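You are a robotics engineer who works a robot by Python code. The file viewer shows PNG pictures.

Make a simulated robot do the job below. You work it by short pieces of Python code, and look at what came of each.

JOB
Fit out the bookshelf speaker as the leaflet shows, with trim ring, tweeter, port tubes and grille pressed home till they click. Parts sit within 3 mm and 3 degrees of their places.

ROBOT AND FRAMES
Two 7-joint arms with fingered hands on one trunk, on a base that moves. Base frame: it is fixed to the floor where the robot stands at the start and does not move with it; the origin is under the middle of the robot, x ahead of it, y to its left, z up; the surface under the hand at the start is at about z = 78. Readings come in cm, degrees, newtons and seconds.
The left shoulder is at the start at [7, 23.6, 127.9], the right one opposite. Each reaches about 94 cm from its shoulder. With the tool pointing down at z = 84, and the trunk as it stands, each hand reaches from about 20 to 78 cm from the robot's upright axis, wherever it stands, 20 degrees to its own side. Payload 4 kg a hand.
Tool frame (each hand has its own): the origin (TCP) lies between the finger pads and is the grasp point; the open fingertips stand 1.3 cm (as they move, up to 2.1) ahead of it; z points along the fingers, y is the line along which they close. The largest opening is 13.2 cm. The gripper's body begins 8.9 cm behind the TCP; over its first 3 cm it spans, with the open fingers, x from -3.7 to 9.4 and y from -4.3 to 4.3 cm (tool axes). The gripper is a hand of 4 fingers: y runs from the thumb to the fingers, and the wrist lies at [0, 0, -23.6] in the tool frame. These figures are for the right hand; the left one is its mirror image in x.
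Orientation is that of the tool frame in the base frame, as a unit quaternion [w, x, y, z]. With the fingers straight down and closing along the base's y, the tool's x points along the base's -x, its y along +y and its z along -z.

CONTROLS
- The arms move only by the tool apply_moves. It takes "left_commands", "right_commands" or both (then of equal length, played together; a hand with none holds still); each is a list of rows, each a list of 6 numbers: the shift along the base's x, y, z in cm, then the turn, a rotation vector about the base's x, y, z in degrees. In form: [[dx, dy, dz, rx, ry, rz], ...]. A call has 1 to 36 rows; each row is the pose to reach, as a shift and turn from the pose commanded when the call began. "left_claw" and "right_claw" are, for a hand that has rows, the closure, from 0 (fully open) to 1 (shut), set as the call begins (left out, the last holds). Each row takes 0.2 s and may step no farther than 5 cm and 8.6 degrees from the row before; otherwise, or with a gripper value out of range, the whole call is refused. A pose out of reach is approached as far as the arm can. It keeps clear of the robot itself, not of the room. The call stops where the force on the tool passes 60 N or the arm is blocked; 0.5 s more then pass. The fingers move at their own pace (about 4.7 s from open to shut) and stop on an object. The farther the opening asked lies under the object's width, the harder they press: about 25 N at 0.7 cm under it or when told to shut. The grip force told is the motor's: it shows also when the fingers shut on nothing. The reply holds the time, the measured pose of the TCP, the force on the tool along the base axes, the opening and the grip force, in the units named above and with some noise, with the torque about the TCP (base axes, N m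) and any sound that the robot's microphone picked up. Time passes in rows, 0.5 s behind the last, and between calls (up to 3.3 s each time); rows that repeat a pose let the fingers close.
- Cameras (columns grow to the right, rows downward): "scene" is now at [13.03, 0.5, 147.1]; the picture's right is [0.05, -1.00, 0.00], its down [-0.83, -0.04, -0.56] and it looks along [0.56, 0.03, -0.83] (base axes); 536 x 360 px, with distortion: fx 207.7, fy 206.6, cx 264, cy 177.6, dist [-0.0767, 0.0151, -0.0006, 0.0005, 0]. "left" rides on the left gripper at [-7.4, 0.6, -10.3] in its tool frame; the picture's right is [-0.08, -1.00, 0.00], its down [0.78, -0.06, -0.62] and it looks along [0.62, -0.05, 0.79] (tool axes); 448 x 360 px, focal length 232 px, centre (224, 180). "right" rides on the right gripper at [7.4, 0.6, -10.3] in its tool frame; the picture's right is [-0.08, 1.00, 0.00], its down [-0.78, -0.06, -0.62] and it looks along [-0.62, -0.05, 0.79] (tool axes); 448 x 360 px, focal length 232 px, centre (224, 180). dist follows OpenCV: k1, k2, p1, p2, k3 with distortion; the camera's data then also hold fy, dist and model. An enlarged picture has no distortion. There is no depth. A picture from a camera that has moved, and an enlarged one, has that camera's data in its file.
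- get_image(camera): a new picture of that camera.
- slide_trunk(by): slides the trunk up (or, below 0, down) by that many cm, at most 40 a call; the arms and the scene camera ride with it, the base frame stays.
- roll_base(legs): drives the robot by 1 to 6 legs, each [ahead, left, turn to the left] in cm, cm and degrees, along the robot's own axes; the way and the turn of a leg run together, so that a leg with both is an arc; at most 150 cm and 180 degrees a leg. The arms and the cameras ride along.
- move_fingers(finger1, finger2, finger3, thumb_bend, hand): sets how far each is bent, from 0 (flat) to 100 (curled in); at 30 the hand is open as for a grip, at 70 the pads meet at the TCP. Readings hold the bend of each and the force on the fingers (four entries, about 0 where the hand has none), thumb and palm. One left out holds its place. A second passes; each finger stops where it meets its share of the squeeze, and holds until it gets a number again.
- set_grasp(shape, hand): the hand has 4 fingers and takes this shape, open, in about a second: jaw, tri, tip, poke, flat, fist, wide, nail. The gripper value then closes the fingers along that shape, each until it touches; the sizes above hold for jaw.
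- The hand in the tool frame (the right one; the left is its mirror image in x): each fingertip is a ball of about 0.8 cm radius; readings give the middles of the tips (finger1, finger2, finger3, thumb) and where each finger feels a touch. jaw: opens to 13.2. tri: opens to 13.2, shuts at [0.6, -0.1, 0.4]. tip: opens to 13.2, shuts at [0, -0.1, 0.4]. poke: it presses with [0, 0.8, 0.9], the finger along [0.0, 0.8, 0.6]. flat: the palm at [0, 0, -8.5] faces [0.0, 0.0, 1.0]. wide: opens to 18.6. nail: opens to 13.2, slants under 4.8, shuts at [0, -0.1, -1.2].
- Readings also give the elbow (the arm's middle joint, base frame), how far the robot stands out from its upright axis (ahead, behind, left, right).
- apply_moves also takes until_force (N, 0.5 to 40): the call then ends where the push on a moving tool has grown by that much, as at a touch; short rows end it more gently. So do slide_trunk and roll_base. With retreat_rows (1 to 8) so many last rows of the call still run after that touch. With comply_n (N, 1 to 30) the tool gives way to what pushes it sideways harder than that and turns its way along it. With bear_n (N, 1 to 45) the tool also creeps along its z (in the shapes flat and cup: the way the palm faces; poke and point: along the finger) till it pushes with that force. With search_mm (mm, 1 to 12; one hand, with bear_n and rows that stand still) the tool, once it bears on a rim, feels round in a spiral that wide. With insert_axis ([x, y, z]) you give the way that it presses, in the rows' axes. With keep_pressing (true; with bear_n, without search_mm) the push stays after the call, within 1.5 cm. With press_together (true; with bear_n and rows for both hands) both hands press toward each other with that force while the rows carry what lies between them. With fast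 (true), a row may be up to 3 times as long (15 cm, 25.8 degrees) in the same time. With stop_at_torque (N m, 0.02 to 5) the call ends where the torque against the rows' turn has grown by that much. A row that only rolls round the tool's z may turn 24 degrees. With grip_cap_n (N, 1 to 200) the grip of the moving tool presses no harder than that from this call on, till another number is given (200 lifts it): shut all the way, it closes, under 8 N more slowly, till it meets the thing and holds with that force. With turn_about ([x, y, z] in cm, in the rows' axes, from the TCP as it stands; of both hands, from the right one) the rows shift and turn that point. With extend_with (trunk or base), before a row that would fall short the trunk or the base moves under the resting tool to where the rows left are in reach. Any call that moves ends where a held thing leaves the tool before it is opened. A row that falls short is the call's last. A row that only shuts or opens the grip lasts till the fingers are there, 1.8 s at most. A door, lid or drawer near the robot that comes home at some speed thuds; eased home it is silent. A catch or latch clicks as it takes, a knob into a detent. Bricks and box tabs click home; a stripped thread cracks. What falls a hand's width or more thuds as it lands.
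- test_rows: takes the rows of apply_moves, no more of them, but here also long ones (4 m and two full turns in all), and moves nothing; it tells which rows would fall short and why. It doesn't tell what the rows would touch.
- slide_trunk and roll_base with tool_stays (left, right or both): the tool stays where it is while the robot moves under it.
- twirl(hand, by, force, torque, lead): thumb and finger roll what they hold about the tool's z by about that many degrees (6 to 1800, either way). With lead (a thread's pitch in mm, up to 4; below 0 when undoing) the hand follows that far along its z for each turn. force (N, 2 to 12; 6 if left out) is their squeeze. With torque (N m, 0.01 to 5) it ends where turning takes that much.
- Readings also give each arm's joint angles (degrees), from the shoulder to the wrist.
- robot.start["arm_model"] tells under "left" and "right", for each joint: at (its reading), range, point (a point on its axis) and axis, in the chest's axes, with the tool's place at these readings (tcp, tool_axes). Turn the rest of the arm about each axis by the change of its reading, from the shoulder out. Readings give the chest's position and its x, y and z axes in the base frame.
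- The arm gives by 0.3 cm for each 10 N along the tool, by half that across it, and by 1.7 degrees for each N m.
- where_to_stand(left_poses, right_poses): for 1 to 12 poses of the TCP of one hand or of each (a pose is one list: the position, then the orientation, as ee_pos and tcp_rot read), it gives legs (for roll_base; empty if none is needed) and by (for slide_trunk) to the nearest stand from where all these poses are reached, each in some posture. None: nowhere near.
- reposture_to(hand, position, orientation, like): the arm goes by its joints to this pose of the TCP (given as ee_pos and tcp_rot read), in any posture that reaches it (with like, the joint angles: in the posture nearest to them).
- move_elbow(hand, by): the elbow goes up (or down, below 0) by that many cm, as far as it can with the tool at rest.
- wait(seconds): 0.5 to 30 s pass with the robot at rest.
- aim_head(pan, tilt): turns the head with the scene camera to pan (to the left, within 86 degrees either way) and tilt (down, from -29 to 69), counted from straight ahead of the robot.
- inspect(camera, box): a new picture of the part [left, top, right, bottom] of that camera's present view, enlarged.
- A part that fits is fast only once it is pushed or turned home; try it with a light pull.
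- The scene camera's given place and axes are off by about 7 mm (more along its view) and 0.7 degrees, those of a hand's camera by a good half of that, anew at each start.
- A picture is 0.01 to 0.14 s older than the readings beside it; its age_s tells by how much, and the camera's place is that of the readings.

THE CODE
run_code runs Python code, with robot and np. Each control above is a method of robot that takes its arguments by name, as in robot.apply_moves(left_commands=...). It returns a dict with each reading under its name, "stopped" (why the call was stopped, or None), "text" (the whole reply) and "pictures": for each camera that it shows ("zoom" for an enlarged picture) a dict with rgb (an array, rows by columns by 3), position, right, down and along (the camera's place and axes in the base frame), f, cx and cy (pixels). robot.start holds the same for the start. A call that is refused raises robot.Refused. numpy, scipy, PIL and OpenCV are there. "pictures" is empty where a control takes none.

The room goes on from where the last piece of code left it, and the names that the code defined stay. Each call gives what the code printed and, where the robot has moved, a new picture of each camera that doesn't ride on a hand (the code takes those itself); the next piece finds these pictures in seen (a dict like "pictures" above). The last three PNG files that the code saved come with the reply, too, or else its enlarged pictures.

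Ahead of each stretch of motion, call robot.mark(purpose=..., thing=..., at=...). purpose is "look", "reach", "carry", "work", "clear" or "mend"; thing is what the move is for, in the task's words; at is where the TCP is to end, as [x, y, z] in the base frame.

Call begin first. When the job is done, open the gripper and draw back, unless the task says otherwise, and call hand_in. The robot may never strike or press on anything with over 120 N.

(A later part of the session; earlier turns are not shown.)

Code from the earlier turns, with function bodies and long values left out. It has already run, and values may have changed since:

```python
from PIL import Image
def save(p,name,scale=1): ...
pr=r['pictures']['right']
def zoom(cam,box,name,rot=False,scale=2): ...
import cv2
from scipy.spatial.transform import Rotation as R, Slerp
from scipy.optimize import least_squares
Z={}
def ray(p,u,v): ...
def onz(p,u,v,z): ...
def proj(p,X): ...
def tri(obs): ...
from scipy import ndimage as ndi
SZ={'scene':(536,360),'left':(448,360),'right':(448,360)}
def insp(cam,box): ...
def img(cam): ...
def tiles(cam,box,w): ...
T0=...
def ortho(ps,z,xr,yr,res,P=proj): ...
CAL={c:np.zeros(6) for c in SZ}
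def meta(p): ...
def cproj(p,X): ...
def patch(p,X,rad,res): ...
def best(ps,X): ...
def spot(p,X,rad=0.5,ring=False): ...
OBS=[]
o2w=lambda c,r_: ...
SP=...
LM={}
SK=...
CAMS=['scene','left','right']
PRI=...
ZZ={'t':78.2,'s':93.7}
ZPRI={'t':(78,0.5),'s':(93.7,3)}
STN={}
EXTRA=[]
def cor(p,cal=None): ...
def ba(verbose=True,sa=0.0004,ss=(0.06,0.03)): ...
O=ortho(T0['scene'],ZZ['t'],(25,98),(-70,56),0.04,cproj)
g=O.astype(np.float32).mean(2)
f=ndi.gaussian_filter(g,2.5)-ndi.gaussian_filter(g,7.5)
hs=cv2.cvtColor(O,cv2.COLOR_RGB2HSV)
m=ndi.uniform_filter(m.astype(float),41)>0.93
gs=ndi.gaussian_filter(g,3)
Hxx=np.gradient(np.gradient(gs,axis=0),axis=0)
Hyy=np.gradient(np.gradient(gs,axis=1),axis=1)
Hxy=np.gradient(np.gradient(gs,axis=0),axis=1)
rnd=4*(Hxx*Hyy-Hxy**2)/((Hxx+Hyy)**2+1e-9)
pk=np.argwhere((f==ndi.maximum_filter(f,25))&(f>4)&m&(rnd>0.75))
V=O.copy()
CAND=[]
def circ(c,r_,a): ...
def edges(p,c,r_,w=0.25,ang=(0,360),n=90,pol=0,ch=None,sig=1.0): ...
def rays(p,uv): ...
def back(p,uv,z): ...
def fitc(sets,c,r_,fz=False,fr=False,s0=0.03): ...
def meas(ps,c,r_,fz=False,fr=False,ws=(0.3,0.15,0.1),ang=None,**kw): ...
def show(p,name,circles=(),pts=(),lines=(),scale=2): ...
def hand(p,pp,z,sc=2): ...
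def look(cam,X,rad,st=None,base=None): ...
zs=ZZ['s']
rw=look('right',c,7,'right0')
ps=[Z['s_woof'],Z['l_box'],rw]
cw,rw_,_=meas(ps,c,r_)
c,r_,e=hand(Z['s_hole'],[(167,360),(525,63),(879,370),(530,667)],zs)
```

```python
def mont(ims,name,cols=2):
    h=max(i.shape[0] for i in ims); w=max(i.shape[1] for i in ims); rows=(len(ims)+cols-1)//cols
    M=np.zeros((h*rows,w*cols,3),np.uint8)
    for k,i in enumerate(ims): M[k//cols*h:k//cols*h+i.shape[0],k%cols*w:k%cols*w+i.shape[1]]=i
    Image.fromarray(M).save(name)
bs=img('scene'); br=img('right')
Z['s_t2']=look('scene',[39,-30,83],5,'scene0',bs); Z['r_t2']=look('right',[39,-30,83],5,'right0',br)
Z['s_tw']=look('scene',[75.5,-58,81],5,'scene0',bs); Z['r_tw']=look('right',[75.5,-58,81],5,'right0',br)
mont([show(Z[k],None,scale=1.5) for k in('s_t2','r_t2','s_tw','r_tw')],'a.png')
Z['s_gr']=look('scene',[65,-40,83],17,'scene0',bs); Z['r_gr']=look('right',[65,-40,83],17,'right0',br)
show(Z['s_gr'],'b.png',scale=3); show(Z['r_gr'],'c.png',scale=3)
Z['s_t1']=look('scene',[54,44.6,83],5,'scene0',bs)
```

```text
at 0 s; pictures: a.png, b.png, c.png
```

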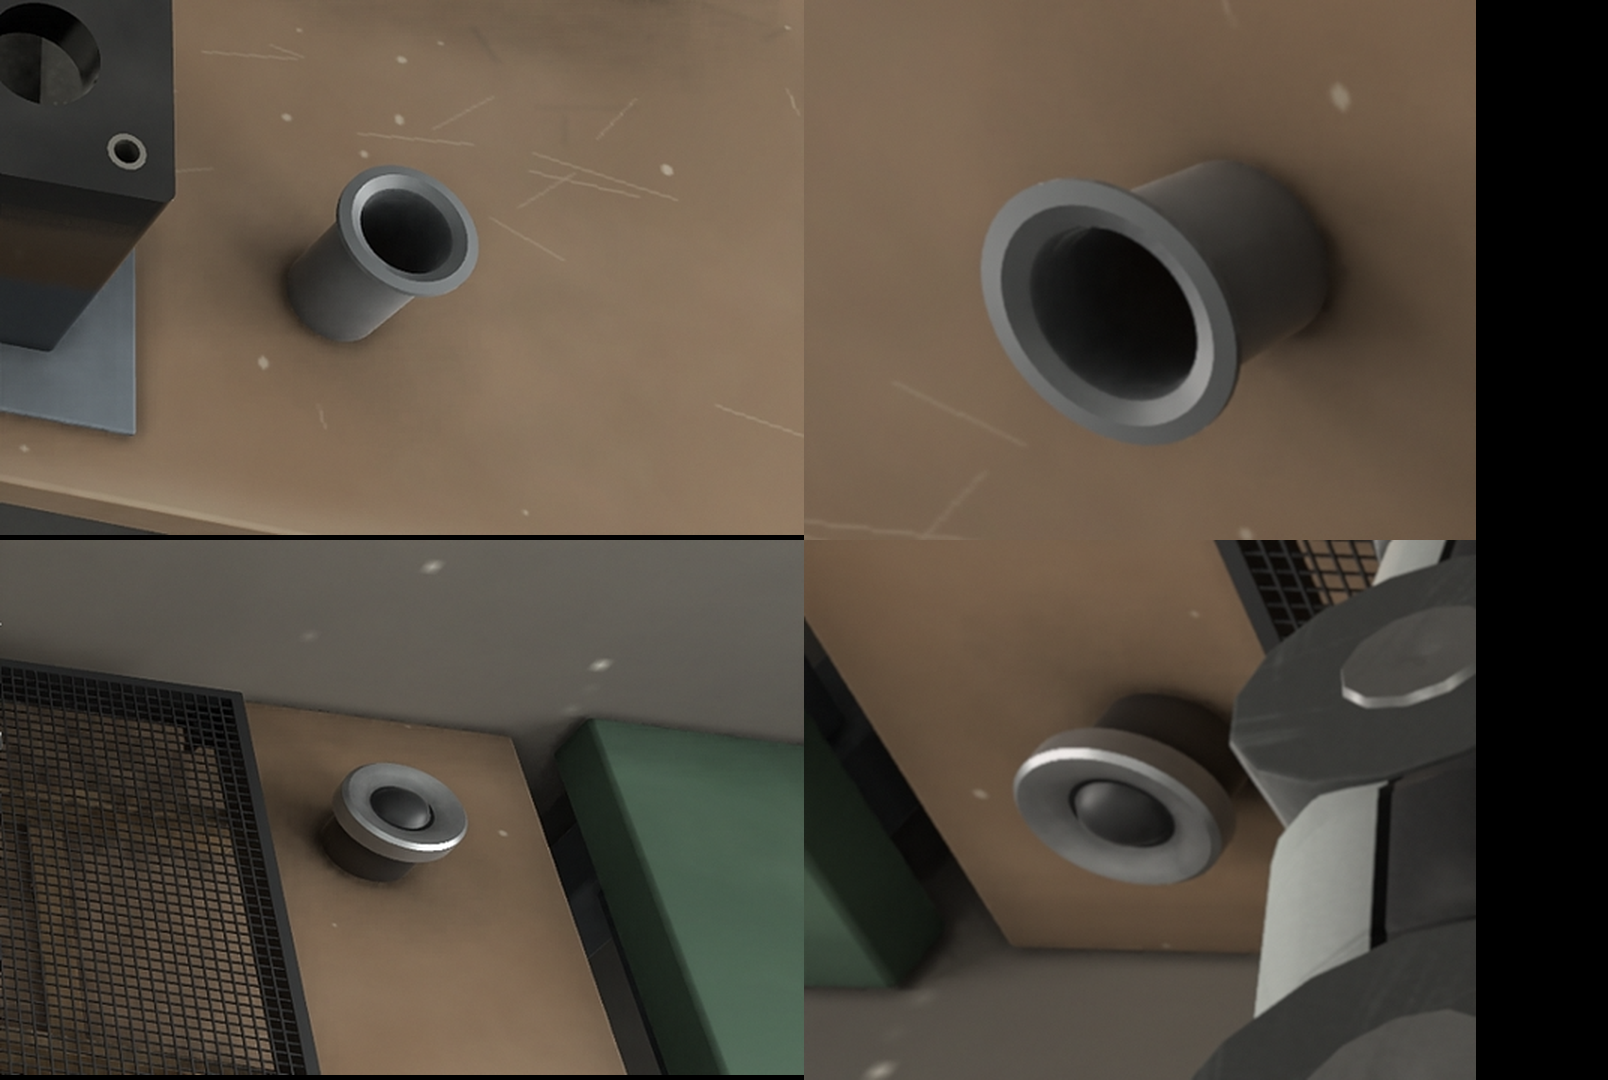

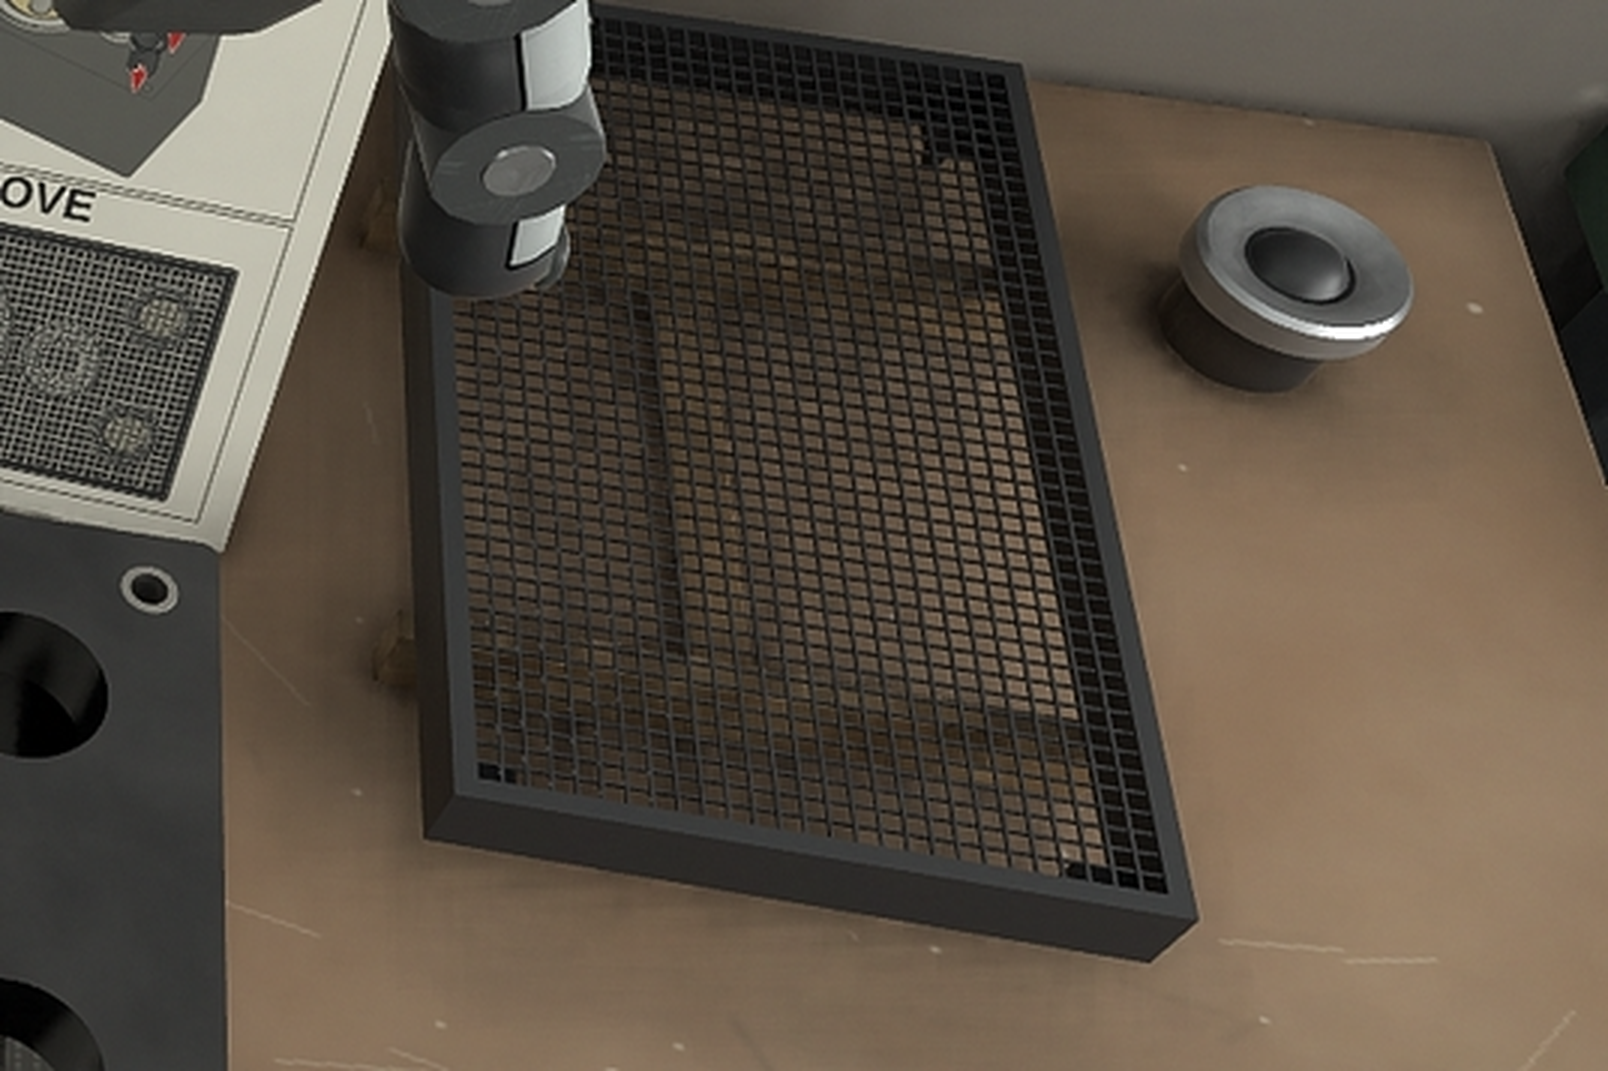

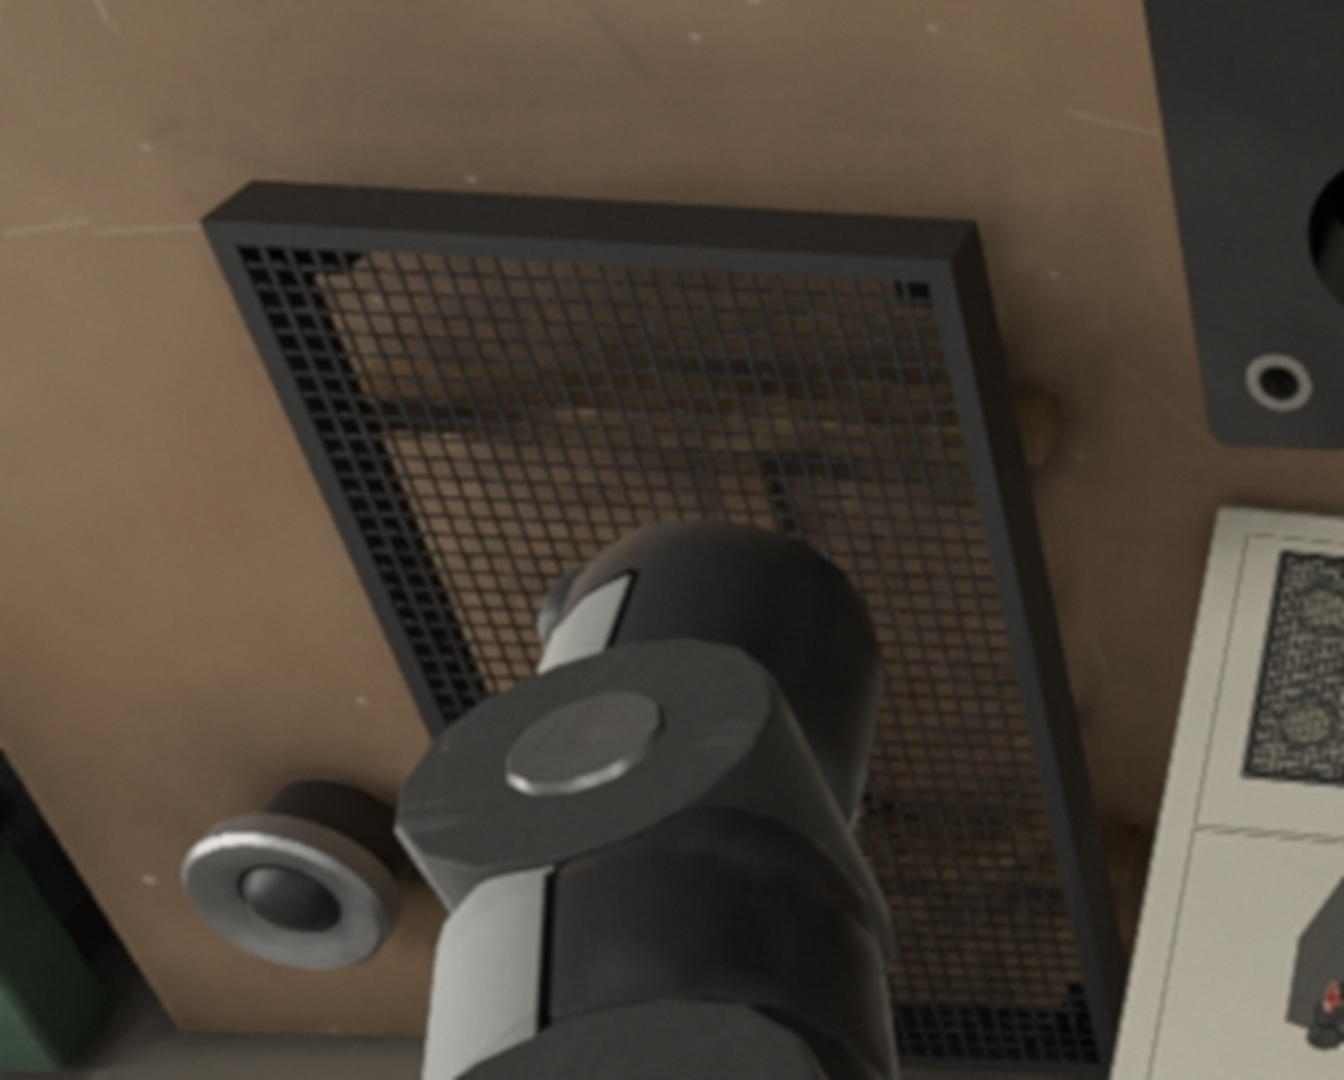

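```python
def ctri(obs): return tri([(cor(p),u,v) for p,u,v in obs])
sg,rg=Z['s_gr'],Z['r_gr']
for n,a,b in(('topNL',(455,791),(952,261)),('botNL',(423,838),(976,221)),('topNR',(1199,919),(203,220)),('botNR',(1149,964),(252,181))):
    print(n,*ctri([(sg,a[0]/3,a[1]/3),(rg,b[0]/3,b[1]/3)]))
for z in (82.6,83):
    P=back(sg,np.array([(455,791),(1199,919),(1023,63)])/3,z); print(P,np.linalg.norm(P[0]-P[1]),np.linalg.norm(P[2]-P[1]))
zt=ZZ['t']
print('tube2 top',*fitc([(Z['s_t2'],np.array([(338,210),(390,166),(479,245),(430,295)])/1.5),(Z['r_t2'],(np.array([(981,272),(1065,179),(1238,350),(1145,445)])-[804,0])/1.5)],[39,-30,86],2.4,s0=.2))
print('tube2 bot',hand(Z['s_t2'],[(287,290),(305,325),(345,342),(372,332)],zt,1.5),hand(Z['r_t2'],np.array([(1215,160),(1280,180),(1329,260),(1315,312)])-[804,0],zt,1.5))
print('tw top',*fitc([(Z['s_tw'],(np.array([(341,790),(385,762),(467,822),(420,851)])-[0,540])/1.5),(Z['r_tw'],(np.array([(1014,790),(1075,747),(1226,838),(1160,884)])-[804,540])/1.5)],[75,-58,82],3,s0=.2))
print('tw bot',hand(Z['s_tw'],np.array([(323,842),(342,868),(380,881),(410,870)])-[0,540],zt,1.5))
sb=Z['s_box']
for n,pp in(('tw hole',[(610,280),(660,237),(715,285),(665,325)]),('far port',[(758,215),(797,183),(841,222),(803,252)]),('near port',[(749,392),(792,355),(839,400),(797,436)])):
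    print(n,hand(sb,pp,zs))
P=back(sb,np.array([(264,58),(894,151),(898,512),(163,385)])/2,zs); print(P,[np.linalg.norm(P[i]-P[i-1]) for i in range(4)])
print(robot.start['arm_model'])
show(Z['s_t1'],'a.png')
Z['r_gask']=look('right',[84,23,80.5],6,'right0',br);Z['r_trim']=look('right',[65,41,81],7,'right0',br)
mont([show(Z['r_gask'],None),show(Z['r_trim'],None)],'b.png')
```

```text
topNL [ 54.64 -29.84  83.05] [0.04641110765110215, 0.046411107651084665]
botNL [ 54.76 -30.01  80.61] [0.0194298431230912, 0.019429843123086484]
topNR [ 52.41 -47.47  82.54] [0.04471614294688852, 0.044716142946875675]
botNR [ 52.39 -47.5   80.37] [0.013554157653927937, 0.013554157653935568]
[[ 54.94 -30.1   82.6 ]
 [ 52.42 -47.47  82.6 ]
 [ 81.54 -51.65  82.6 ]] 17.554301417437717 29.427200043545707
[[ 54.69 -29.91  83.  ]
 [ 52.17 -47.17  83.  ]
 [ 81.12 -51.33  83.  ]] 17.444500830820587 29.243135537049813
tube2 top [ 39.06 -29.63  85.56] 2.404040702103637 (0.015, 8, 8)
tube2 bot (array([ 39.1 , -29.71,  78.33]), np.float64(1.7801421915633036), (0.005, 4, 4)) (array([ 39.02, -29.63,  78.33]), np.float64(1.7409672964324914), (0.011, 4, 4))
tw top [ 75.19 -58.26  81.53] 2.9387026337766153 (0.027, 8, 8)
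tw bot (array([ 75.12, -58.27,  78.33]), np.float64(2.1491168011813686), (0.023, 4, 4))
tw hole (array([46.29, -9.85, 93.64]), np.float64(2.2502942667364794), (0.025, 4, 4))
far port (array([ 49.99, -16.15,  93.64]), np.float64(1.851321314920591), (0.008, 4, 4))
near port (array([ 41.11, -15.  ,  93.64]), np.float64(1.849115378499968), (0.007, 4, 4))
[[ 57.6    8.75  93.64]
 [ 53.96 -20.92  93.64]
 [ 36.24 -18.57  93.64]
 [ 39.93  11.01  93.64]] [np.float64(17.81766157929193), np.float64(29.89791722362595), np.float64(17.875903011294863), np.float64(29.818858680094202)]
{'left': {'at': [-20.6, 141.47, 21.05, 120.02, -54.95, 34.95, -119.12], 'range': [[-66.0, 170.0], [-23.0, 147.0], [-147.0, 147.0], [2.0, 144.0], [-84.0, 84.0], [-115.0, 115.0], [-172.0, 172.0]], 'point': [[6.62, 16.13, 0.06], [6.62, 23.45, 0.07], [9.47, 29.94, 7.71], [19.1, 44.19, 25.18], [40.62, 29.9, 13.89], [44.58, 32.1, 7.48], [44.61, 32.1, 1.98]], 'axis': [[0.0, -1.0, -0.0008], [0.9371, 0.0003, -0.3491], [-0.2731, -0.6224, -0.7335], [0.1337, 0.7306, -0.6696], [-0.7131, -0.3983, -0.577], [-0.4866, 0.8736, -0.0017], [-0.0052, -0.0009, 1.0]], 'slides': [False, False, False, False, False, False, False], 'tcp': [44.7, 32.12, -16.15], 'tool_axes': [[-1.0, -0.0001, -0.0052], [-0.0001, 1.0, 0.0009], [0.0052, 0.0009, -1.0]]}, 'right': {'at': [131.0, 25.58, -95.49, 117.48, -83.64, 38.34, 92.32], 'range': [[-66.0, 170.0], [-23.0, 147.0], [-147.0, 147.0], [2.0, 144.0], [-84.0, 84.0], [-115.0, 115.0], [-172.0, 172.0]], 'point': [[6.62, -16.32, 0.03], [6.62, -23.65, 0.03], [13.7, -28.15, 6.21], [31.42, -35.84, 21.31], [34.7, -7.85, 20.85], [39.59, -7.65, 14.72], [39.62, -7.65, 9.22]], 'axis': [[0.0, -1.0, -0.0008], [0.6582, 0.0006, -0.7528], [0.679, -0.4322, 0.5934], [-0.6241, 0.0857, 0.7766], [0.7808, 0.0308, 0.6241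], [-0.0398, 0.9992, 0.0004], [0.0047, 0.0006, -1.0]], 'slides': [False, False, False, False, False, False, False], 'tcp': [39.71, -7.64, -8.92], 'tool_axes': [[-1.0, 0.0008, -0.0047], [0.0008, 1.0, 0.0006], [0.0047, 0.0006, -1.0]]}}
at 0 s; pictures: a.png, b.png
```

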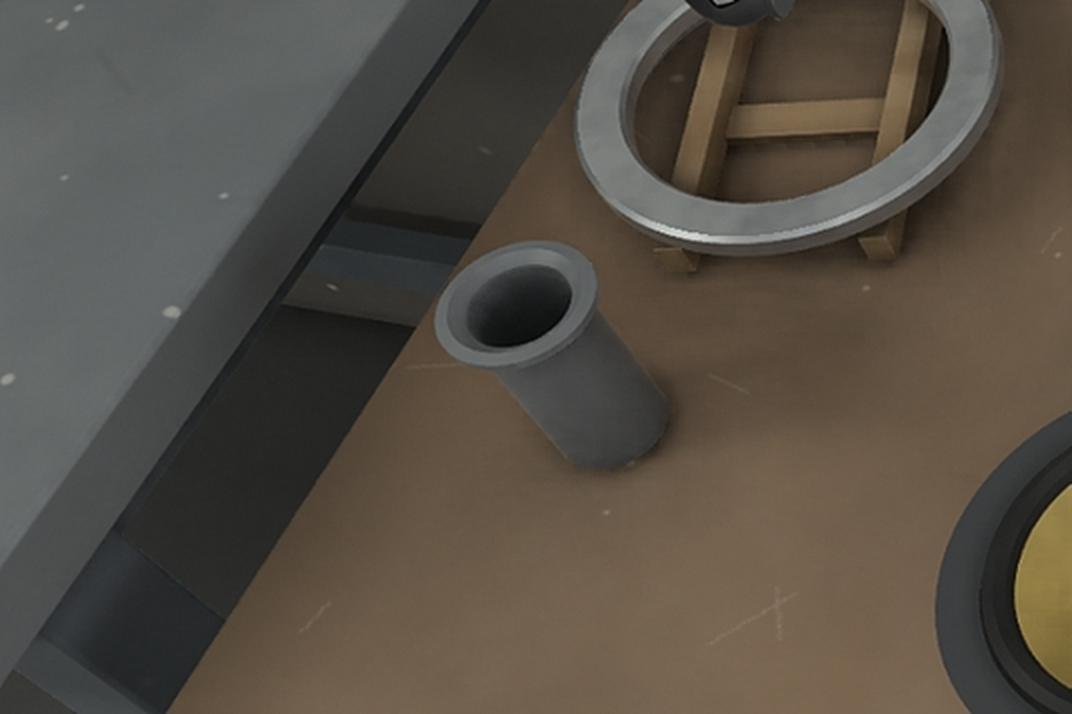

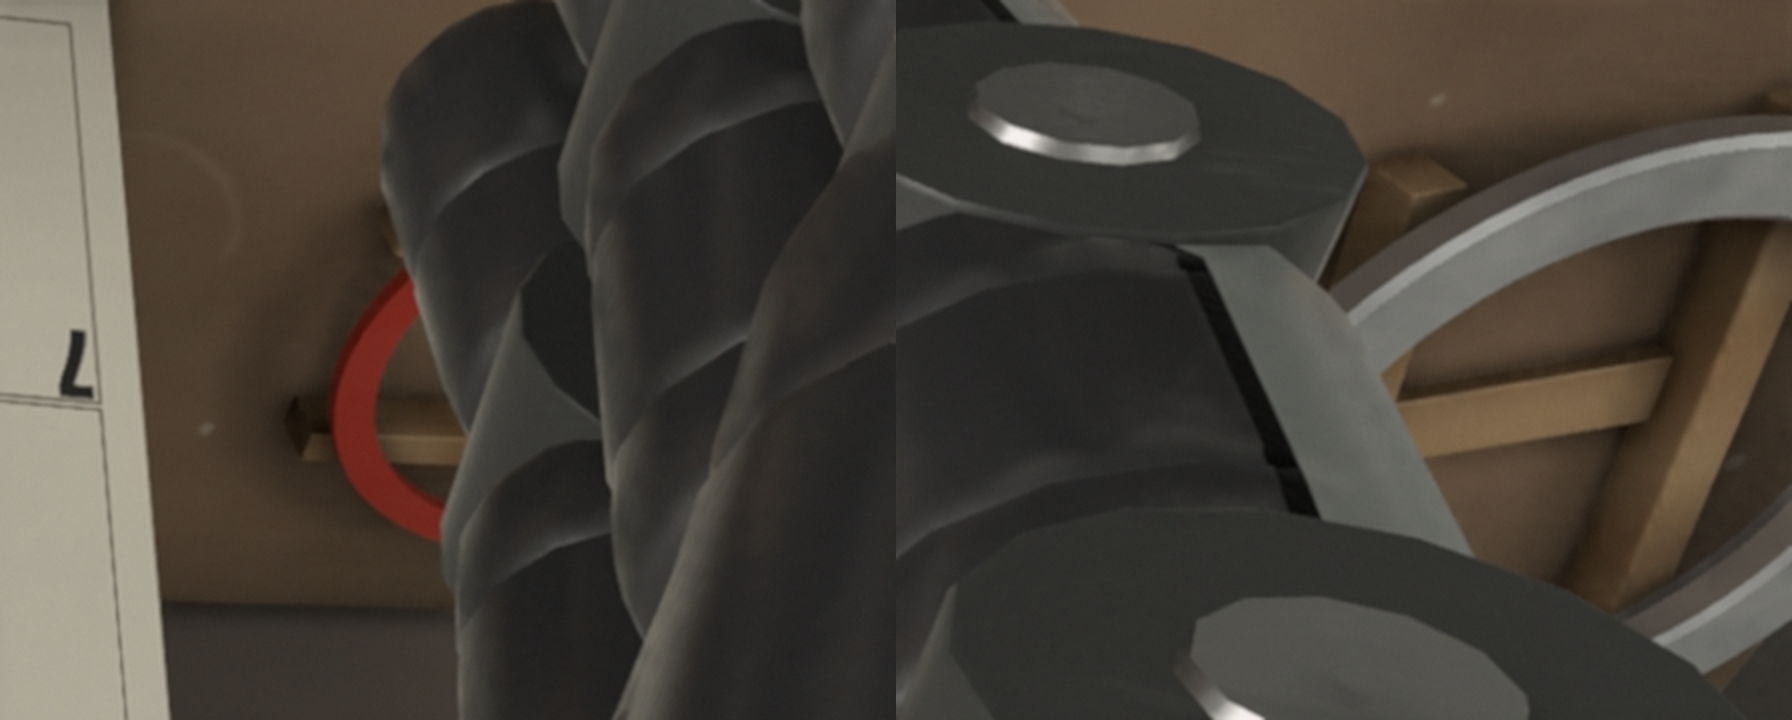

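```python
AM=robot.start['arm_model']
R0=R.from_quat([0,1,0,0])
def RY(yaw,rx=0,ry=0): return R.from_rotvec(np.radians([rx,ry,0]))*R.from_euler('z',yaw,degrees=True)*R0
def q2R(q): return R.from_quat([q[1],q[2],q[3],q[0]])
def R2q(r_): q=r_.as_quat(); return [q[3],q[0],q[1],q[2]]
def fk(h,j):
    m=AM[h]; Rm=np.eye(3); t=np.zeros(3); P=[]
    for i in range(7):
        p=np.array(m['point'][i]); P.append(Rm@p+t); Ri=R.from_rotvec(np.radians(j[i]-m['at'][i])*np.array(m['axis'][i])).as_matrix()
        t=t+Rm@(p-Ri@p); Rm=Rm@Ri
    return Rm@np.array(m['tcp'])+t, Rm@np.array(m['tool_axes']).T, np.array(P)
def ik(h,pos,Rt,chest,j0=None,w=0.002):
    m=AM[h]; j0=np.array(m['at'] if j0 is None else j0,float); lo,hi=np.array(m['range']).T; Rt=Rt.as_matrix()
    def f(j):
        p,Rm,_=fk(h,j); return np.r_[p+chest-pos,30*R.from_matrix(Rm@Rt.T).as_rotvec(),w*(j-j0)]
    s_=least_squares(f,np.clip(j0,lo+1.01,hi-1.01),bounds=(lo+1,hi-1)); return s_.x,np.linalg.norm(s_.fun[:6]),fk(h,s_.x)[2][3]+chest
print('tube1',hand(Z['s_t1'],[(435,318),(535,241),(597,283),(495,362)],85.56),hand(Z['s_t1'],[(570,460),(605,471),(650,454),(668,420)],zt))
print('gasket',*meas([Z['s_gask'],Z['r_gask']],[84.1,27.3,80.8],5.68,ang=[(110,290),(190,290)]))
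print('trim',*meas([Z['s_trim'],Z['r_trim']],[66.6,41.3,81.6],5.53,ang=[(130,300),(150,290)]))
LP=[([84.2,27.4,90],83),([84.2,27.4,81],83),([47.6,1,100],60),([47.6,1,95],60),([46.3,22.3,86],70),([47.6,1,103],60),([66.7,41.4,82],95),([47.6,1,95],60),([54,44.6,85],83),([41.1,-15,103],20),([41.1,-15,95],20)]
RP=[([75.2,-58.3,88],50),([75.2,-58.3,82],50),([46.3,-9.9,99],83),([46.3,-9.9,95],83),([39,-29.6,92],83),([39,-29.6,85],83),([50,-16,103],83),([50,-16,95],83),([68.2,-40.9,81],-8),([46.9,-4.9,96],82.7)]
print(robot.where_to_stand(left_poses=[list(p)+R2q(RY(y)) for p,y in LP],right_poses=[list(p)+R2q(RY(y)) for p,y in RP])['text'])
for chest in ([15.4,0.1,127.8],):
  for h,PP in(('left',LP),('right',RP)):
    j=None
    for p,y in PP:
        j,e,el=ik(h,np.array(p),RY(y),np.array(chest),j); print(h,p,y,j.round(0),round(e,2),el.round(0))
```

```text
tube1 (array([54.01, 44.48, 85.56]), np.float64(2.3472952264032445), (0.045, 4, 4)) (array([53.81, 44.37, 78.33]), np.float64(1.681544339771482), (0.024, 4, 4))
gasket [84.84 27.63 80.07] 5.75256633288938 (0.005, 143, 154)
trim [67.23 41.86 80.99] 5.73652045794148 (0.014, 141, 160)
legs: None
by: None
left [84.2, 27.4, 90] 83 [-65. 146.  36.  85. -42.  20. -44.] 8.7 [ 50.  41. 138.]
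left [84.2, 27.4, 81] 83 [-65. 146.  26.  91. -29.  15. -40.] 13.16 [ 50.  42. 138.]
left [47.6, 1, 100] 60 [-65. 146.  74. 141. -62.  10. -12.] 8.57 [ 50.  40. 140.]
left [47.6, 1, 95] 60 [-65. 146.  64. 140. -55.   3. -17.] 9.91 [ 50.  41. 140.]
left [46.3, 22.3, 86] 70 [-65. 146.  29. 139. -42. -16. -24.] 0.18 [ 50.  42. 138.]
left [47.6, 1, 103] 60 [-65. 146.  80. 140. -66.  14. -11.] 7.98 [ 50.  40. 140.]
left [66.7, 41.4, 82] 95 [-65. 146.   8.  94. -22.  17. -30.] 0.5 [ 50.  43. 137.]
left [47.6, 1, 95] 60 [-65. 146.  64. 140. -55.   3. -17.] 9.91 [ 50.  41. 140.]
left [54, 44.6, 85] 83 [-65. 104.  37. 112. -61.  -5. -64.] 0.0 [ 33.  57. 130.]
left [41.1, -15, 103] 20 [-65. 146.  81. 143. -52.  13. -44.] 20.1 [ 50.  40. 140.]
left [41.1, -15, 95] 20 [-65. 146.  68. 143. -44.   5. -51.] 22.05 [ 50.  41. 140.]
right [75.2, -58.3, 88] 50 [  96.   41. -146.   42.  -54.   40.  -39.] 0.0 [ 49. -45. 128.]
right [75.2, -58.3, 82] 50 [  86.   38. -145.   34.  -47.   42.  -35.] 0.0 [ 50. -44. 124.]
right [46.3, -9.9, 99] 83 [ 121.   23. -116.  143.  -60.    8.   32.] 0.0 [ 51. -34. 144.]
right [46.3, -9.9, 95] 83 [ 116.   20. -120.  141.  -59.    1.   31.] 0.0 [ 53. -33. 141.]
right [39, -29.6, 92] 83 [ 78.  77. -94. 143. -83.  -9. -18.] 5.03 [ 33. -57. 125.]
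right [39, -29.6, 85] 83 [ 39.  75. -68. 143. -83. -28. -19.] 1.34 [ 31. -56. 119.]
right [50, -16, 103] 83 [109.  42. -96. 141. -83.  14.  16.] 0.0 [ 49. -44. 137.]
right [50, -16, 95] 83 [  99.   40. -104.  138.  -79.   -1.   13.] 0.0 [ 50. -44. 132.]
right [68.2, -40.9, 81] -8 [  83.   55. -109.   82.  -65.   -1.   36.] 0.0 [ 44. -50. 124.]
right [46.9, -4.9, 96] 82.7 [  99.   18. -100.  134.  -79.    2.   33.] 0.0 [ 56. -31. 133.]
at 0 s; pictures: scene
```

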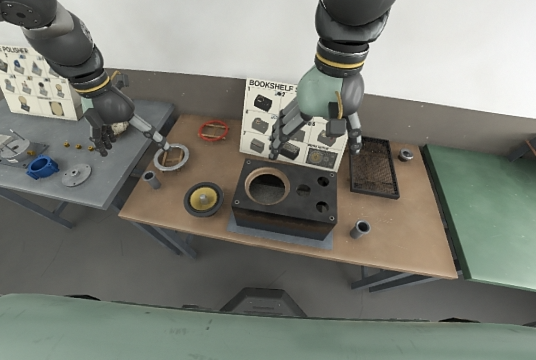

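```python
def feas(h,p,y,b,**kw):
    r=robot.where_to_stand(**{h+'_poses':[[float(v) for v in list(np.array(p)-b)+R2q(RY(y,**kw))]]}); return r['text'].replace('\n',' ')
J0=[100,35,-115,110,-55,20,0]
for b in ([15,0,0],[7,0,0]):
  print('stand',b)
  for h,PP in(('left',LP),('right',RP)):
    for p,y in PP:
        j,e,el=ik(h,np.array(p),RY(y),np.array(b)+[0.44,0.14,127.8],J0); print(h,p,y,j.round(0),round(e,2),el.round(0),feas(h,p,y,b))
print(robot.test_rows(left_commands=[[84.8-15-45.4,27.6-32.3,-22,0,0,83],[84.8-15-45.4,27.6-32.3,-31,0,0,83]])['text'])
```

```text
stand [15, 0, 0]
left [84.2, 27.4, 90] 83 [ 101.   14. -146.   53.  -49.   39.  -49.] 0.0 [ 56.  30. 132.] legs: [[7.5, 0.0, 0.0]] by: 0.0
left [84.2, 27.4, 81] 83 [  89.   11. -146.   41.  -45.   38.  -50.] 0.0 [ 56.  28. 125.] legs: [[7.5, 0.0, 0.0]] by: -10.0
left [47.6, 1, 100] 60 [ 115.   10. -106.  130.  -65.   12.   -1.] 0.0 [ 54.  27. 142.] legs: [] by: 0.0
left [47.6, 1, 95] 60 [ 109.    8. -111.  128.  -64.    4.   -2.] 0.0 [ 55.  25. 138.] legs: [] by: 0.0
left [46.3, 22.3, 86] 70 [ 100.   47. -130.  138.  -62.  -18.  -26.] 0.0 [ 48.  47. 131.] legs: [] by: 0.0
left [47.6, 1, 103] 60 [ 119.   12. -103.  131.  -66.   17.   -0.] 0.0 [ 53.  28. 144.] legs: [] by: 0.0
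left [66.7, 41.4, 82] 95 [ 103.   51. -140.   89.  -50.    8.  -47.] 0.0 [ 46.  49. 131.] legs: [] by: 0.0
left [47.6, 1, 95] 60 [ 109.    8. -111.  128.  -64.    4.   -2.] 0.0 [ 55.  25. 138.] legs: [] by: 0.0
left [54, 44.6, 85] 83 [ 103.   78. -128.  112.  -66.   -6.  -66.] 0.0 [ 32.  57. 128.] legs: [] by: 0.0
left [41.1, -15, 103] 20 [123. -17. -98. 112. -61.  23. -28.] 0.0 [ 49.  11. 145.] legs: [] by: 0.0
left [41.1, -15, 95] 20 [ 113.  -21. -106.  110.  -60.   12.  -29.] 0.0 [ 51.   8. 139.] legs: [] by: -10.0
right [75.2, -58.3, 88] 50 [  96.   41. -146.   42.  -54.   40.  -39.] 0.0 [ 49. -45. 128.] legs: [[7.5, -7.5, 0.0]] by: 0.0
right [75.2, -58.3, 82] 50 [  87.   38. -146.   34.  -46.   43.  -35.] 0.0 [ 50. -44. 124.] legs: [[15.0, 0.0, 0.0]] by: 0.0
right [46.3, -9.9, 99] 83 [ 115.   25. -110.  142.  -67.    8.   32.] 0.0 [ 52. -36. 141.] legs: [] by: 0.0
right [46.3, -9.9, 95] 83 [ 109.   24. -114.  140.  -67.   -0.   30.] 0.0 [ 54. -35. 138.] legs: [] by: 0.0
right [39, -29.6, 92] 83 [ 78.  77. -94. 143. -83.  -9. -18.] 5.05 [ 33. -57. 125.] legs: [] by: 10.0
right [39, -29.6, 85] 83 [ 39.  75. -68. 143. -83. -28. -19.] 1.35 [ 31. -56. 119.] legs: [] by: 10.0
right [50, -16, 103] 83 [ 122.   40. -111.  141.  -72.   15.   16.] 0.0 [ 47. -43. 142.] legs: [] by: 0.0
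right [50, -16, 95] 83 [ 111.   37. -118.  138.  -68.    0.   14.] 0.0 [ 50. -42. 137.] legs: [] by: 0.0
right [68.2, -40.9, 81] -8 [  91.   53. -122.   83.  -59.    4.   40.] 0.0 [ 45. -50. 127.] legs: [] by: 0.0
right [46.9, -4.9, 96] 82.7 [ 110.   15. -110.  135.  -67.    4.   34.] 0.0 [ 55. -30. 138.] legs: [] by: 0.0
stand [7, 0, 0]
left [84.2, 27.4, 90] 83 [  89.    4. -146.   20.  -55.   49.  -62.] 3.32 [ 49.  24. 125.] legs: [[15.0, 0.0, 0.0]] by: 0.0
left [84.2, 27.4, 81] 83 [  80.    4. -146.   17.  -46.   45.  -57.] 4.43 [ 48.  24. 119.] legs: [[15.0, 0.0, 0.0]] by: -10.0
left [47.6, 1, 100] 60 [ 115.   11. -111.  117.  -65.   16.  -16.] 0.0 [ 46.  28. 142.] legs: [[-7.5, 0.0, 0.0]] by: 0.0
left [47.6, 1, 95] 60 [ 110.   10. -115.  115.  -63.    9.  -17.] 0.0 [ 47.  27. 139.] legs: [[0.0, -7.5, 0.0]] by: 0.0
left [46.3, 22.3, 86] 70 [ 103.   43. -130.  125.  -59.   -9.  -34.] 0.0 [ 41.  46. 132.] legs: [] by: 0.0
left [47.6, 1, 103] 60 [ 119.   12. -109.  117.  -66.   20.  -16.] 0.0 [ 45.  28. 144.] legs: [] by: -10.0
left [66.7, 41.4, 82] 95 [  99.   37. -144.   70.  -45.   22.  -47.] 0.0 [ 43.  43. 130.] legs: [] by: -10.0
left [47.6, 1, 95] 60 [ 110.   10. -115.  115.  -63.    9.  -17.] 0.0 [ 47.  27. 139.] legs: [[0.0, -7.5, 0.0]] by: 0.0
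left [54, 44.6, 85] 83 [ 109.   62. -140.   98.  -56.    4.  -64.] 0.0 [ 32.  53. 132.] legs: [] by: 0.0
left [41.1, -15, 103] 20 [ 123.  -14. -106.  103.  -59.   26.  -40.] 0.0 [ 42.  12. 145.] legs: [[7.5, 0.0, 0.0]] by: 0.0
left [41.1, -15, 95] 20 [ 114.  -18. -112.  101.  -57.   17.  -41.] 0.0 [ 44.  10. 140.] legs: [[7.5, -7.5, 0.0]] by: 0.0
right [75.2, -58.3, 88] 50 [  85.   30. -146.   16.  -53.   51.  -40.] 3.42 [ 45. -39. 123.] legs: [[15.0, -7.5, 0.0]] by: 0.0
right [75.2, -58.3, 82] 50 [  78.   29. -146.   14.  -44.   50.  -34.] 4.0 [ 44. -39. 119.] legs: [[15.0, -15.0, 0.0]] by: 0.0
right [46.3, -9.9, 99] 83 [ 114.   27. -112.  128.  -68.   10.   16.] 0.0 [ 44. -37. 140.] legs: [] by: 0.0
right [46.3, -9.9, 95] 83 [ 109.   26. -115.  126.  -66.    5.   15.] 0.0 [ 45. -36. 137.] legs: [] by: 0.0
right [39, -29.6, 92] 83 [ 109.   68. -124.  142.  -75.   -8.  -12.] 0.0 [ 29. -55. 131.] legs: [] by: 0.0
right [39, -29.6, 85] 83 [ 101.   64. -131.  135.  -63.  -18.  -18.] 0.0 [ 31. -54. 129.] legs: [] by: 0.0
right [50, -16, 103] 83 [ 120.   37. -114.  125.  -72.   16.    3.] 0.0 [ 40. -42. 141.] legs: [] by: 0.0
right [50, -16, 95] 83 [ 111.   35. -119.  123.  -67.    5.    2.] 0.0 [ 43. -41. 137.] legs: [] by: 0.0
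right [68.2, -40.9, 81] -8 [  88.   39. -121.   59.  -60.   14.   33.] 0.0 [ 43. -43. 125.] legs: [[7.5, 0.0, 0.0]] by: 0.0
right [46.9, -4.9, 96] 82.7 [ 109.   18. -113.  121.  -67.    8.   19.] 0.0 [ 47. -31. 138.] legs: [] by: 0.0
left hand would fall short: row 1, 2 (row 1: joint 1, 2 at its end (1 is at the shoulder); short by 12.1 cm and 30.0 degrees; another posture of the arm reaches the last pose; with extend_with the robot looks for a place from which the rows are in reach)
left fingertips at the last pose, as now bent (base frame): [[62.6, 30.7, 79.9], [62.3, 28.4, 79.9], [62.0, 26.1, 79.9], [77.2, 26.6, 80.0]]
at 0 s; pictures: scene
```

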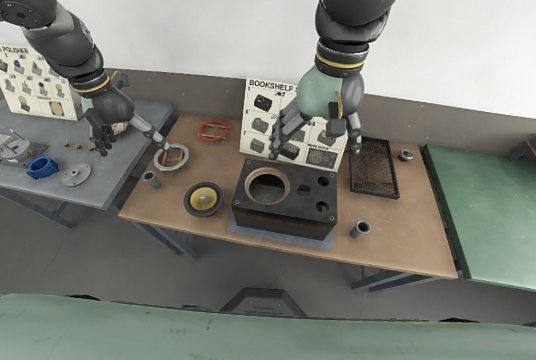

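```python
ch0=np.array([0.44,0.14,127.8]); B=np.array([16,-7,0])
ja=np.array(AM['left']['at'])
for seed in ([100,20,-135,60,-55,30,-40],[95,20,-120,60,-70,30,-40],[90,25,-110,60,-80,30,-40]):
    jb,e,el=ik('left',np.array([84.8,27.6,98])-B,RY(83),ch0,seed); print(jb.round(0),e,el)
    for t in np.linspace(0,1,9):
        p,Rm,P=fk('left',ja+(jb-ja)*t); print('   ',(p+ch0).round(0),Rm[:,2].round(2),(P[3]+ch0).round(0))
# leaflet corners
ps=dict(robot.start['pictures']['scene']); ps['cam']='scene'; pr['cam']='right'
print(ctri([(ps,246.3,77.5),(pr,320,298)]),ctri([(ps,239.5,151.3),(pr,311,178)]))
for h,PP in(('left',LP+[([46.3,22.3,103],70)]),('right',RP)):
    for p,y in PP:
        j,e,el=ik(h,np.array(p),RY(y),B+ch0,J0); print(h,p,y,j.round(0),round(e,2),el.round(0))
p=insp('scene',[130,205,460,330]); show(p,'a.png',scale=2.5)
```

```text
[ 109.   21. -146.   53.  -58.   43.  -61.] 0.0007281758371783503 [ 39.2   34.21 136.25]
    [ 45.  32. 112.] [ 0.01  0.   -1.  ] [ 20.  44. 153.]
    [ 46.  44. 112.] [ 0.14 -0.18 -0.97] [ 12.  52. 148.]
    [ 44.  50. 107.] [ 0.24 -0.38 -0.9 ] [  8.  56. 140.]
    [44. 48. 98.] [ 0.25 -0.56 -0.79] [  8.  58. 130.]
    [47. 41. 90.] [ 0.17 -0.7  -0.69] [ 14.  57. 123.]
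    [49. 33. 85.] [ 0.01 -0.74 -0.67] [ 22.  54. 120.]
    [53. 28. 84.] [-0.14 -0.64 -0.76] [ 31.  49. 122.]
    [59. 29. 87.] [-0.16 -0.38 -0.91] [ 37.  42. 128.]
    [69. 35. 98.] [ 0.  0. -1.] [ 39.  34. 136.]
[ 106.   22. -137.   49.  -67.   38.  -69.] 0.0009839158303652398 [ 39.47  34.53 134.65]
    [ 45.  32. 112.] [ 0.01  0.   -1.  ] [ 20.  44. 153.]
    [ 46.  44. 113.] [ 0.15 -0.16 -0.98] [ 12.  51. 148.]
    [ 45.  51. 108.] [ 0.24 -0.34 -0.91] [  8.  56. 140.]
    [45. 50. 99.] [ 0.26 -0.52 -0.82] [  8.  58. 131.]
    [47. 44. 91.] [ 0.19 -0.65 -0.73] [ 13.  58. 123.]
    [50. 36. 85.] [ 0.04 -0.7  -0.71] [ 22.  54. 120.]
    [54. 30. 84.] [-0.11 -0.61 -0.79] [ 30.  49. 121.]
    [60. 30. 87.] [-0.14 -0.36 -0.92] [ 37.  42. 126.]
    [69. 35. 98.] [ 0.  0. -1.] [ 39.  35. 135.]
[ 103.   22. -130.   45.  -73.   33.  -74.] 0.0013840586902912583 [ 39.7   34.59 133.35]
    [ 45.  32. 112.] [ 0.01  0.   -1.  ] [ 20.  44. 153.]
    [ 46.  44. 113.] [ 0.16 -0.15 -0.98] [ 12.  51. 148.]
    [ 45.  52. 108.] [ 0.25 -0.31 -0.92] [  8.  56. 140.]
    [ 45.  52. 100.] [ 0.27 -0.47 -0.84] [  8.  58. 131.]
    [47. 46. 91.] [ 0.2  -0.61 -0.77] [ 13.  58. 124.]
    [50. 38. 86.] [ 0.06 -0.66 -0.75] [ 21.  54. 120.]
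    [54. 33. 84.] [-0.08 -0.58 -0.81] [ 30.  49. 120.]
    [60. 32. 87.] [-0.13 -0.35 -0.93] [ 36.  42. 126.]
    [69. 35. 98.] [ 0.  0. -1.] [ 40.  35. 133.]
(array([ 90.01,  11.44, 103.4 ]), [0.05913845791336854, 0.05913845791338639]) (array([72.6 , 13.8 , 79.66]), [0.13791503217834766, 0.1379150321783543])
left [84.2, 27.4, 90] 83 [ 101.   21. -146.   53.  -50.   38.  -57.] 0.0 [ 56.  27. 132.]
left [84.2, 27.4, 81] 83 [  89.   18. -146.   42.  -44.   38.  -56.] 0.0 [ 57.  26. 125.]
left [47.6, 1, 100] 60 [ 116.   22. -108.  140.  -66.   10.   -4.] 0.0 [ 53.  27. 142.]
left [47.6, 1, 95] 60 [ 110.   20. -114.  138.  -65.    1.   -5.] 0.0 [ 55.  26. 138.]
left [46.3, 22.3, 86] 70 [ 102.   65. -132.  139.  -65.  -19.  -42.] 0.0 [ 40.  47. 129.]
left [47.6, 1, 103] 60 [ 120.   24. -105.  141.  -67.   16.   -3.] 0.0 [ 52.  28. 144.]
left [66.7, 41.4, 82] 95 [ 104.   56. -144.   84.  -49.   12.  -56.] 0.0 [ 44.  44. 131.]
left [47.6, 1, 95] 60 [ 110.   20. -114.  138.  -65.    1.   -5.] 0.0 [ 55.  26. 138.]
left [54, 44.6, 85] 83 [ 100.   85. -123.  104.  -68.   -5.  -79.] 0.0 [ 29.  51. 127.]
left [41.1, -15, 103] 20 [121.  -7. -97. 126. -62.  19. -24.] 0.0 [ 52.   9. 145.]
left [41.1, -15, 95] 20 [ 111.  -12. -106.  124.  -62.    7.  -26.] 0.0 [ 54.   6. 139.]
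left [46.3, 22.3, 103] 70 [ 130.   68. -121.  143.  -83.   18.  -38.] 3.04 [ 36.  48. 137.]
right [75.2, -58.3, 88] 50 [ 103.   45. -142.   62.  -55.   27.  -29.] 0.0 [ 49. -54. 131.]
right [75.2, -58.3, 82] 50 [  95.   43. -142.   57.  -48.   28.  -27.] 0.0 [ 50. -53. 128.]
right [46.3, -9.9, 99] 83 [ 113.   12. -105.  136.  -67.    9.   40.] 0.0 [ 55. -35. 141.]
right [46.3, -9.9, 95] 83 [ 108.   10. -109.  134.  -66.    2.   38.] 0.0 [ 56. -34. 138.]
right [39, -29.6, 92] 83 [  83.   54. -102.  143.  -83.   -9.    5.] 6.45 [ 46. -57. 125.]
right [39, -29.6, 85] 83 [  66.   55. -100.  143.  -83.  -29.    4.] 2.56 [ 43. -57. 118.]
right [50, -16, 103] 83 [ 119.   26. -106.  138.  -69.   16.   28.] 0.0 [ 52. -43. 143.]
right [50, -16, 95] 83 [ 109.   23. -114.  135.  -67.    2.   26.] 0.0 [ 55. -42. 138.]
right [68.2, -40.9, 81] -8 [  90.   49. -120.   91.  -60.   -0.   50.] 0.0 [ 48. -55. 126.]
right [46.9, -4.9, 96] 82.7 [ 108.    3. -106.  127.  -67.    6.   40.] 0.0 [ 56. -29. 138.]
at 0 s; pictures: a.png
```

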